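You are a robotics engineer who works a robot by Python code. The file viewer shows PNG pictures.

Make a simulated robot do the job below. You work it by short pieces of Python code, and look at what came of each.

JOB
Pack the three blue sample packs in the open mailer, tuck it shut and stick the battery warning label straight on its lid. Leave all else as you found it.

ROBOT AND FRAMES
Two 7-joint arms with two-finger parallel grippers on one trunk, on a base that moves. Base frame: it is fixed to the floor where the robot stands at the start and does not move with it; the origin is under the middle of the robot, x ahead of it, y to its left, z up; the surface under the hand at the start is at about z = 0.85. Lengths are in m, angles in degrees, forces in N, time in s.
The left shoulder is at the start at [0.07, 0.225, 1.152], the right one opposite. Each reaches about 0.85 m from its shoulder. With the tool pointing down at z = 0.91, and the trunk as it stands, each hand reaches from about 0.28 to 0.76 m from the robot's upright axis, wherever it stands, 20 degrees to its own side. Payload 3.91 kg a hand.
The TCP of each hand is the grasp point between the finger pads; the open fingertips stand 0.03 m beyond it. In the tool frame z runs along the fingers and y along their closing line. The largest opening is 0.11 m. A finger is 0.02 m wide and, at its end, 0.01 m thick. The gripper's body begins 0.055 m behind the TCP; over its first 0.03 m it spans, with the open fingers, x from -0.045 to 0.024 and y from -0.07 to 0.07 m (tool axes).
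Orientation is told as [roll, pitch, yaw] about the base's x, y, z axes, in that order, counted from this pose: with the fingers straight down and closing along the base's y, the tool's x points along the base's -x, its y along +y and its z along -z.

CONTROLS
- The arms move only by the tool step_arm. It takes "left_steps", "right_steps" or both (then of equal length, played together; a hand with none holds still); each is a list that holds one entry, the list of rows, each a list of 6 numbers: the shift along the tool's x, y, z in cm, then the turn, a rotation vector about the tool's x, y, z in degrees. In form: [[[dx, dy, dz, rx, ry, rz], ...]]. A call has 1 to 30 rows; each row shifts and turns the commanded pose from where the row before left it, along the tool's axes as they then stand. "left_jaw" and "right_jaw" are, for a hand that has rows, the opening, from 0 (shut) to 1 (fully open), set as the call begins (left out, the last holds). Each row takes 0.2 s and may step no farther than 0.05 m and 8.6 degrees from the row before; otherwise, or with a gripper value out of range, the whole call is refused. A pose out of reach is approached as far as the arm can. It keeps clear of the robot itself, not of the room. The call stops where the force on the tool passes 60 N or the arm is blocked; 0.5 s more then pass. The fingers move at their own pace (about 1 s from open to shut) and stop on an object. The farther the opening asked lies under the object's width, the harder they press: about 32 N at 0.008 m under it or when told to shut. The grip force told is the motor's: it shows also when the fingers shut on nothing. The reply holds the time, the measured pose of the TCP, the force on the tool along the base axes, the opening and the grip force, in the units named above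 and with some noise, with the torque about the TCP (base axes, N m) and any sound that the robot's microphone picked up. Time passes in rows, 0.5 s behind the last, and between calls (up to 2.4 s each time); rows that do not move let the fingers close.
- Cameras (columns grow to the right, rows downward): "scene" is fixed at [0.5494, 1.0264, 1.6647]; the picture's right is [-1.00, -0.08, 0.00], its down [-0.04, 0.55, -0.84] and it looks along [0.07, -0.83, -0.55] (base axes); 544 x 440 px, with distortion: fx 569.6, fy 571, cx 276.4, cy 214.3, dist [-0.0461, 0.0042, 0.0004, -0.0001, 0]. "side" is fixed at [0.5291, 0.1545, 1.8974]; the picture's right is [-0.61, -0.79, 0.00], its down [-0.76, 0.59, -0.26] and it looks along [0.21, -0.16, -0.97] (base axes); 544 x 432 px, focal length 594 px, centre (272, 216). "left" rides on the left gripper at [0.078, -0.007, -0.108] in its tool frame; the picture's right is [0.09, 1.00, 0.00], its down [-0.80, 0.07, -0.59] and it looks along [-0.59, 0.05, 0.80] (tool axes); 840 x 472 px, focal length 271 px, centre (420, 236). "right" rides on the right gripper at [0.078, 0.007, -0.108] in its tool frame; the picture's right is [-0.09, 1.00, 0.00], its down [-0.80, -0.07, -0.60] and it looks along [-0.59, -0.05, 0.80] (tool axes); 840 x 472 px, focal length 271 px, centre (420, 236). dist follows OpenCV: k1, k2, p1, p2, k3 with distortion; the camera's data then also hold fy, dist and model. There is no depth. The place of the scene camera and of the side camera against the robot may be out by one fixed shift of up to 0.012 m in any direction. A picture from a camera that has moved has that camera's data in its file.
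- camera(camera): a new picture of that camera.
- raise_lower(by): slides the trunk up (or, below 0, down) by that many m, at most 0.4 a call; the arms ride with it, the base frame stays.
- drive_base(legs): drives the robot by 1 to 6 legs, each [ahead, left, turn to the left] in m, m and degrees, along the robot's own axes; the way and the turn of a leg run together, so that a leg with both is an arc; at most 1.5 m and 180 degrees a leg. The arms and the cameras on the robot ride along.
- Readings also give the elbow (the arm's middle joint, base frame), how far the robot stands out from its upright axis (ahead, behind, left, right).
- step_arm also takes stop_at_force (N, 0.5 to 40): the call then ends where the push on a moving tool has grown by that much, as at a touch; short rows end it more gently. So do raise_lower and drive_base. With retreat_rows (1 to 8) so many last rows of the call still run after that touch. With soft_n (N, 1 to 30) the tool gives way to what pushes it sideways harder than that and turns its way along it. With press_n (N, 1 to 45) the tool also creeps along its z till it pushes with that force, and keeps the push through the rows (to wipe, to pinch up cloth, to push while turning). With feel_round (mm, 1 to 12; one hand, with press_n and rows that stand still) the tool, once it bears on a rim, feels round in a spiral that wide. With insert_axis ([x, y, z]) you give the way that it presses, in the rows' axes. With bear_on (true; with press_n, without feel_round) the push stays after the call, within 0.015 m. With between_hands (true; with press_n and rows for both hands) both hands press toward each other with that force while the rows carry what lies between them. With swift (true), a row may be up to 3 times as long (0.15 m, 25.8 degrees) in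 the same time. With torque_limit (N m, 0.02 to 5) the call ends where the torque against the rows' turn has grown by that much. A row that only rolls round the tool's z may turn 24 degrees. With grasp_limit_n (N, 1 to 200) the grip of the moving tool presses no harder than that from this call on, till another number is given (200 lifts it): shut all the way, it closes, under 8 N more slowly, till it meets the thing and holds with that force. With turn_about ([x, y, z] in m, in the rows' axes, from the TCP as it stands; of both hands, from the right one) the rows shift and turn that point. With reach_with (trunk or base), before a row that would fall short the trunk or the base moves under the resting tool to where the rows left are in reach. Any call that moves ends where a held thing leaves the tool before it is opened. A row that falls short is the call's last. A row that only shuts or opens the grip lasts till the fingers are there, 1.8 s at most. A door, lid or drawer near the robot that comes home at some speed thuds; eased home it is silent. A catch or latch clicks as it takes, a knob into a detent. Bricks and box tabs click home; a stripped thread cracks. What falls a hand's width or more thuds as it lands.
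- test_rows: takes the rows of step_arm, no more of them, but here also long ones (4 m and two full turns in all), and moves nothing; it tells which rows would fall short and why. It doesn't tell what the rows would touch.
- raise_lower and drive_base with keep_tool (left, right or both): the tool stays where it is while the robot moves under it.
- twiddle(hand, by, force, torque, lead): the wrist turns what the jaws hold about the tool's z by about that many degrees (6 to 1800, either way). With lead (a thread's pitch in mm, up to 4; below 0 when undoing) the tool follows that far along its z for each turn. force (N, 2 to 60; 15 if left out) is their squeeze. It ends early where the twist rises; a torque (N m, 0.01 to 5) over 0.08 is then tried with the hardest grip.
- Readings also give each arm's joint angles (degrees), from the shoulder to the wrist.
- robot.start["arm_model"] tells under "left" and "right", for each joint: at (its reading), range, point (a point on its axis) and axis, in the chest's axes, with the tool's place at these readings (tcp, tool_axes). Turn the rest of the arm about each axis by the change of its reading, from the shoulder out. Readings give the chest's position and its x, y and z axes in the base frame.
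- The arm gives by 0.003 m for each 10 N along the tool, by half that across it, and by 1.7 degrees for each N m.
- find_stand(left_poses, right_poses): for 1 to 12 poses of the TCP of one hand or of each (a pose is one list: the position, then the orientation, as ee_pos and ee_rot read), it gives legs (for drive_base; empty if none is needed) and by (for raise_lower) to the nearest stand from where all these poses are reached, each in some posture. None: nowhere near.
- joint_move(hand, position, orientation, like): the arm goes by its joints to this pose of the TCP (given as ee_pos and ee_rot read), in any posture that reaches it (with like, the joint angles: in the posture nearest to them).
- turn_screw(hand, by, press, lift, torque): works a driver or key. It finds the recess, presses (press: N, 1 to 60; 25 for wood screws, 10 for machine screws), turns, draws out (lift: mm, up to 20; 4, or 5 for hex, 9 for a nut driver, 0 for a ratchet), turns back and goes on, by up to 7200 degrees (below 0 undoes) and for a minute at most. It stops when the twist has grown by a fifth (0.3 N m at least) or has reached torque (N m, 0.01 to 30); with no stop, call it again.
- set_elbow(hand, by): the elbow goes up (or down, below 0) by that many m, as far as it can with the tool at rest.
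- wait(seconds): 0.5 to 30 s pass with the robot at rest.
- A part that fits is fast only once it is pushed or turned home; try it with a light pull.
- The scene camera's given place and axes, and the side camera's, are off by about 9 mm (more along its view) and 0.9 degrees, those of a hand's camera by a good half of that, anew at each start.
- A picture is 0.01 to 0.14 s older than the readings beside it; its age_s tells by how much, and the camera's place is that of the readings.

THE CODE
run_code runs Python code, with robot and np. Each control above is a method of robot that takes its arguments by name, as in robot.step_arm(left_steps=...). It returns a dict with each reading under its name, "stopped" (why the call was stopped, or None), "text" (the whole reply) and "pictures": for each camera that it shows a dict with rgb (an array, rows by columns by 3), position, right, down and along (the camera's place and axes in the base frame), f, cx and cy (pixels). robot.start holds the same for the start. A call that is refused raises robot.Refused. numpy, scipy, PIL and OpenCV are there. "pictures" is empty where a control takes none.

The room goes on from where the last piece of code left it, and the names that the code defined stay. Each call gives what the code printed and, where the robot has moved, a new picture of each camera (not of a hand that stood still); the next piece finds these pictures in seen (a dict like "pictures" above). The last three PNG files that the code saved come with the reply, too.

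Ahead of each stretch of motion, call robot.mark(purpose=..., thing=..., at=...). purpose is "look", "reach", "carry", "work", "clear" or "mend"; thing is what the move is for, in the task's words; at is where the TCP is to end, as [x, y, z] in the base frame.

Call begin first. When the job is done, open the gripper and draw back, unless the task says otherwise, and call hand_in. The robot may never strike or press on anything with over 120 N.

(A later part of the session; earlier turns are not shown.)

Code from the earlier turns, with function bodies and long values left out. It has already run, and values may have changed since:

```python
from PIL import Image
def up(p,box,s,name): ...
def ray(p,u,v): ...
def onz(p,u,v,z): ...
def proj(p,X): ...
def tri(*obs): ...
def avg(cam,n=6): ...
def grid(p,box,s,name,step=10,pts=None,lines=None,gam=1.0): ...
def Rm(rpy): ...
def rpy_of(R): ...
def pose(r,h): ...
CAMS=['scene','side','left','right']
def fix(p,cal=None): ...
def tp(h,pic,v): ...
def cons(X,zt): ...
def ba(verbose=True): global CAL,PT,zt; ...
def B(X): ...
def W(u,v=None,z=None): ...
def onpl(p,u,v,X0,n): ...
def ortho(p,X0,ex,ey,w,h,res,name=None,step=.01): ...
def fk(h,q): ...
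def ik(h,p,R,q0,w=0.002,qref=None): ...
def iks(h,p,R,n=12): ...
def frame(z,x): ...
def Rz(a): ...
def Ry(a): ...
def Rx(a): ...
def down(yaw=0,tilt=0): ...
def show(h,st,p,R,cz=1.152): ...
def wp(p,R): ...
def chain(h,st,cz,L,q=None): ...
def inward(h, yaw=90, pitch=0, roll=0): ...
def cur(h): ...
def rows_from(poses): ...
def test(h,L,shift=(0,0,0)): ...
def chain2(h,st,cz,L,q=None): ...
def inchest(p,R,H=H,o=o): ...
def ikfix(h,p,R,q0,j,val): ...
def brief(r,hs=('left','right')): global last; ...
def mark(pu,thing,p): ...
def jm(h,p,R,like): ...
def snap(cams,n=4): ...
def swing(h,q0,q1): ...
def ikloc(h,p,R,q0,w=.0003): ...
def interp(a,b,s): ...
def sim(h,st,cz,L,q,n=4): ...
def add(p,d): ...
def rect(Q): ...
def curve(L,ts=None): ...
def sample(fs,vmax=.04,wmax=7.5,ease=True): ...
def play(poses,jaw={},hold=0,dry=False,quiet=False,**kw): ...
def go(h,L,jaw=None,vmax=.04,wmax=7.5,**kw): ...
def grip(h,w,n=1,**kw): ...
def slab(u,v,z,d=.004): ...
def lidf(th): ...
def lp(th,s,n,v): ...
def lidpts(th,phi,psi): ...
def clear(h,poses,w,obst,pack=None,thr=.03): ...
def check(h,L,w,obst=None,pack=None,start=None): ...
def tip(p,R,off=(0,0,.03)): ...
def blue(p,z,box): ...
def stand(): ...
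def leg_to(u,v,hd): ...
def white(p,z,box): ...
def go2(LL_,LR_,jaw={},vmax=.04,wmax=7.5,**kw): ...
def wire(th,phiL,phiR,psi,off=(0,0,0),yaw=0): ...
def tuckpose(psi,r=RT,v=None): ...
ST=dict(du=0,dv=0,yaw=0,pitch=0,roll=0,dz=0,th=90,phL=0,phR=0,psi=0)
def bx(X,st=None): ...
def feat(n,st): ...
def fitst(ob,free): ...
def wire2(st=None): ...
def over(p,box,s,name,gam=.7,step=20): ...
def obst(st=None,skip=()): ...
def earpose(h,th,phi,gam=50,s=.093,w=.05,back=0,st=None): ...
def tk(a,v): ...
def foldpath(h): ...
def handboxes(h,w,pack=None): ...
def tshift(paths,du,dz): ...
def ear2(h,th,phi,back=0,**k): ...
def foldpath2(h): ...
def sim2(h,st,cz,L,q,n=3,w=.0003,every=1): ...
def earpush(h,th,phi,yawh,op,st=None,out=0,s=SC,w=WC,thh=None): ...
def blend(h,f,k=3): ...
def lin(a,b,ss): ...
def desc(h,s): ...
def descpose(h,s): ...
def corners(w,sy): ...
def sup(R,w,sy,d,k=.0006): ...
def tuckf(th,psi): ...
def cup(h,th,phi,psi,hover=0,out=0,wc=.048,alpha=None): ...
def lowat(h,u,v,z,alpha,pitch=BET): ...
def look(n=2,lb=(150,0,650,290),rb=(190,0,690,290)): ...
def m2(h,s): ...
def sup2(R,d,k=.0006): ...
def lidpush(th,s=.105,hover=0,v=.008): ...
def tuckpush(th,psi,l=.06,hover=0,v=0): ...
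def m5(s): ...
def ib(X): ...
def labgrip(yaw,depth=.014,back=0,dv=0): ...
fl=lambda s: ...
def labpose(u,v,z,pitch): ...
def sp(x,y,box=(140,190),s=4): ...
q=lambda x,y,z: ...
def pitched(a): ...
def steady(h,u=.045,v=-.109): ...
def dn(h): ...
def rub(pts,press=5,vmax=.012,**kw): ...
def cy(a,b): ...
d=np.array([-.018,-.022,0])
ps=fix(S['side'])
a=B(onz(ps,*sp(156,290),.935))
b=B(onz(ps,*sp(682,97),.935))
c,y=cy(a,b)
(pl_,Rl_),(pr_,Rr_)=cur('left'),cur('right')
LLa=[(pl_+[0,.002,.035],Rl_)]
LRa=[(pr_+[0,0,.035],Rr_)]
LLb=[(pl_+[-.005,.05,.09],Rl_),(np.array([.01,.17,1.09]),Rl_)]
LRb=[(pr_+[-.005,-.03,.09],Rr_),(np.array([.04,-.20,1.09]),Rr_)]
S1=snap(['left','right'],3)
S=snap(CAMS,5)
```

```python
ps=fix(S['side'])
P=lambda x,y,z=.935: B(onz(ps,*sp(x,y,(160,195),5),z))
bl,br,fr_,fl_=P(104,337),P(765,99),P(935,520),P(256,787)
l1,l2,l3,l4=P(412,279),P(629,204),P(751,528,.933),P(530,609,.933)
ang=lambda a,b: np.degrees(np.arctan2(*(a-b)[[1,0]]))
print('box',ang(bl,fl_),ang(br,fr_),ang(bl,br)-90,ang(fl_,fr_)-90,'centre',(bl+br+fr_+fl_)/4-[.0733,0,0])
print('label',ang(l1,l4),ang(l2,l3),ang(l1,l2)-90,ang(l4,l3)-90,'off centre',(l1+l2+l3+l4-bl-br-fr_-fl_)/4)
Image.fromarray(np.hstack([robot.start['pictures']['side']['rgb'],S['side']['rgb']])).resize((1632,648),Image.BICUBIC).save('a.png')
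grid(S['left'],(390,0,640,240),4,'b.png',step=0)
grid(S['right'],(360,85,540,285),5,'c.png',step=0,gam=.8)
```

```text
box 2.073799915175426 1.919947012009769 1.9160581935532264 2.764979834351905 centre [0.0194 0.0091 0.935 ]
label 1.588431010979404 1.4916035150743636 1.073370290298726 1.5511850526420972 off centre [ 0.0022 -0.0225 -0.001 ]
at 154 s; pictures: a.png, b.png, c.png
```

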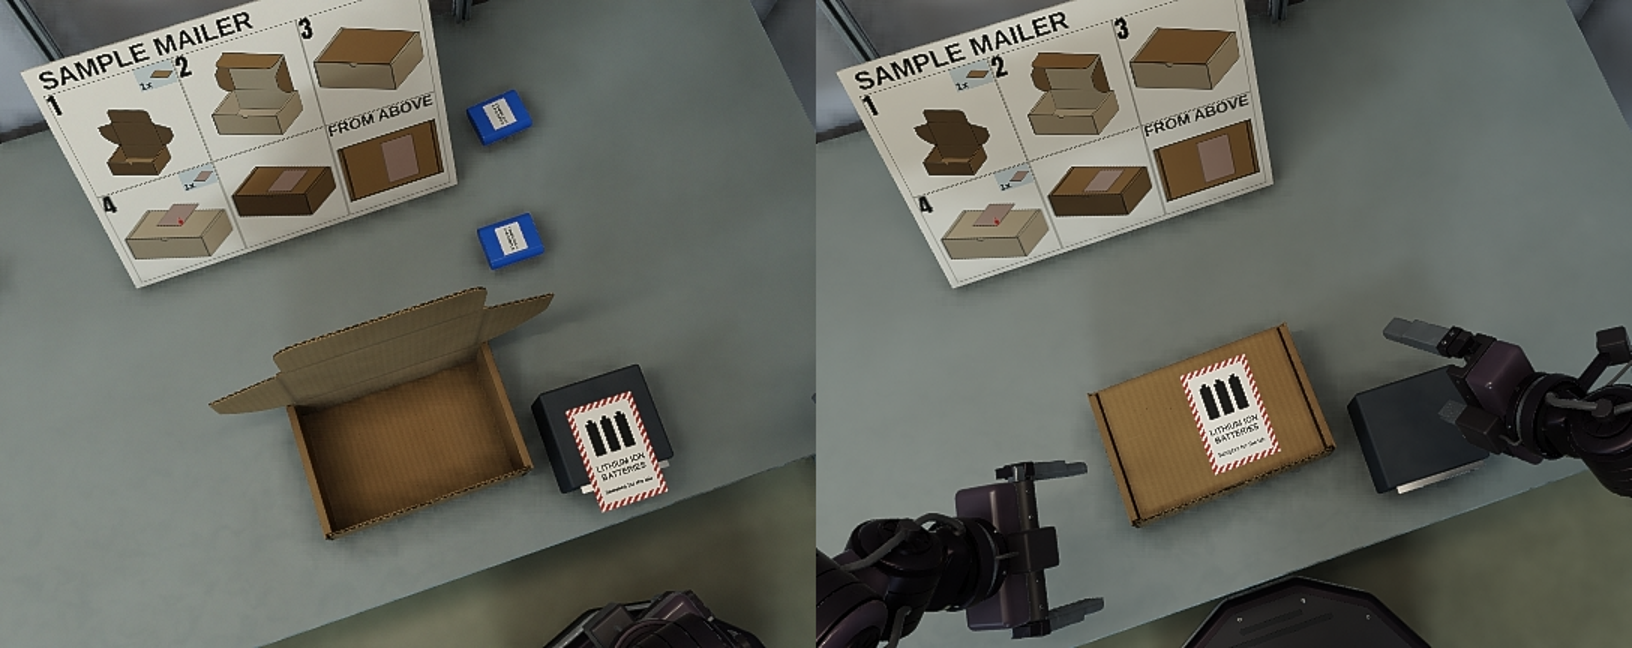

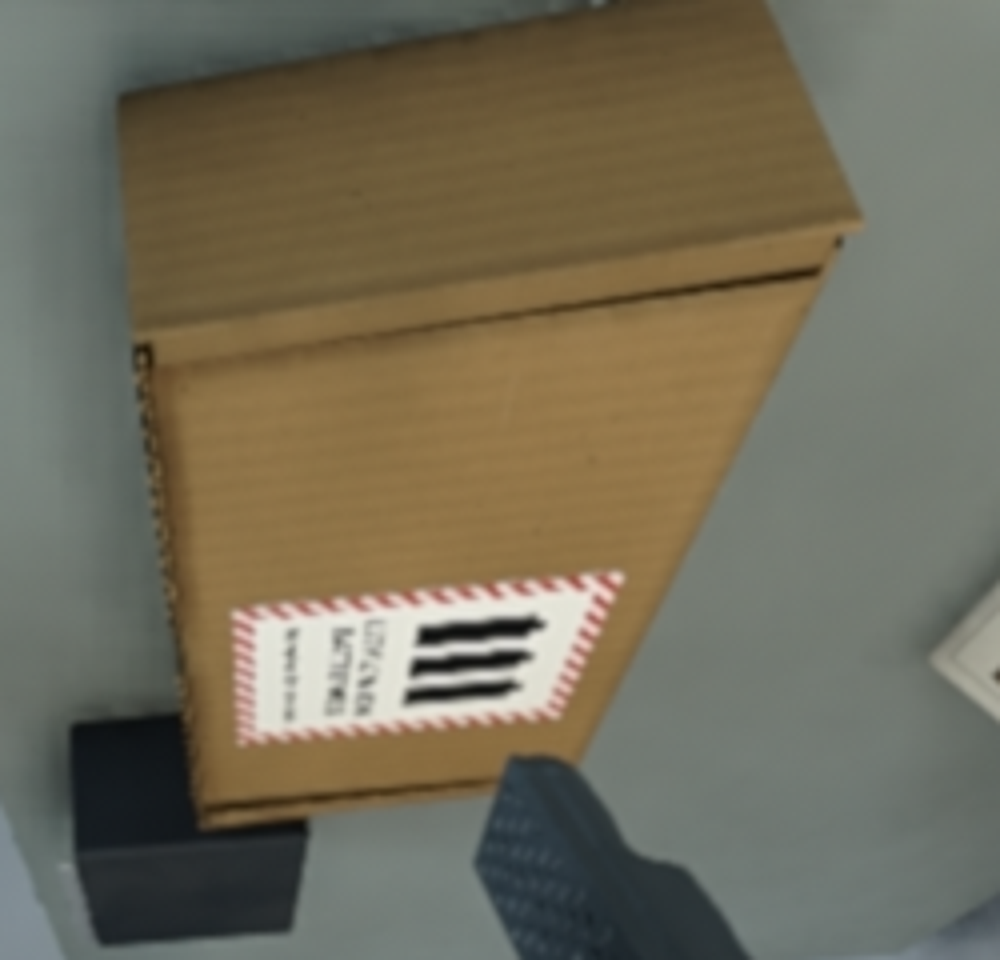

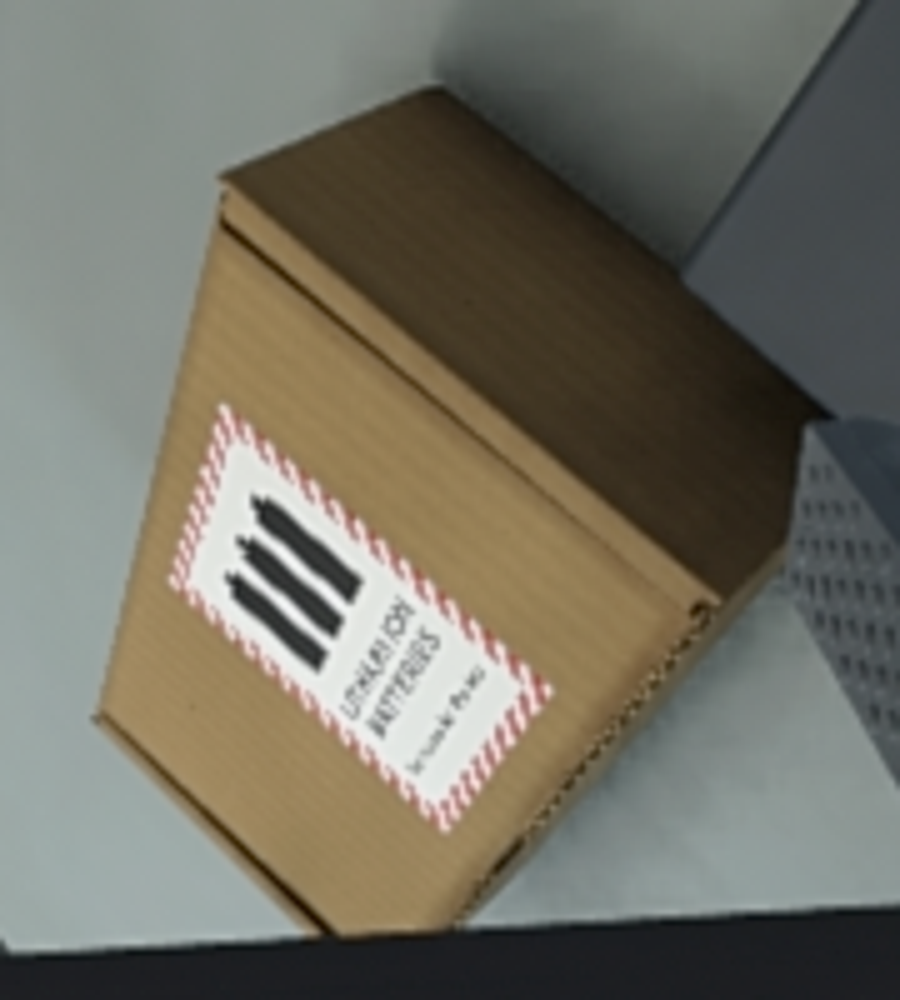

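Request:
hand_in()

```text
Handed in.
```

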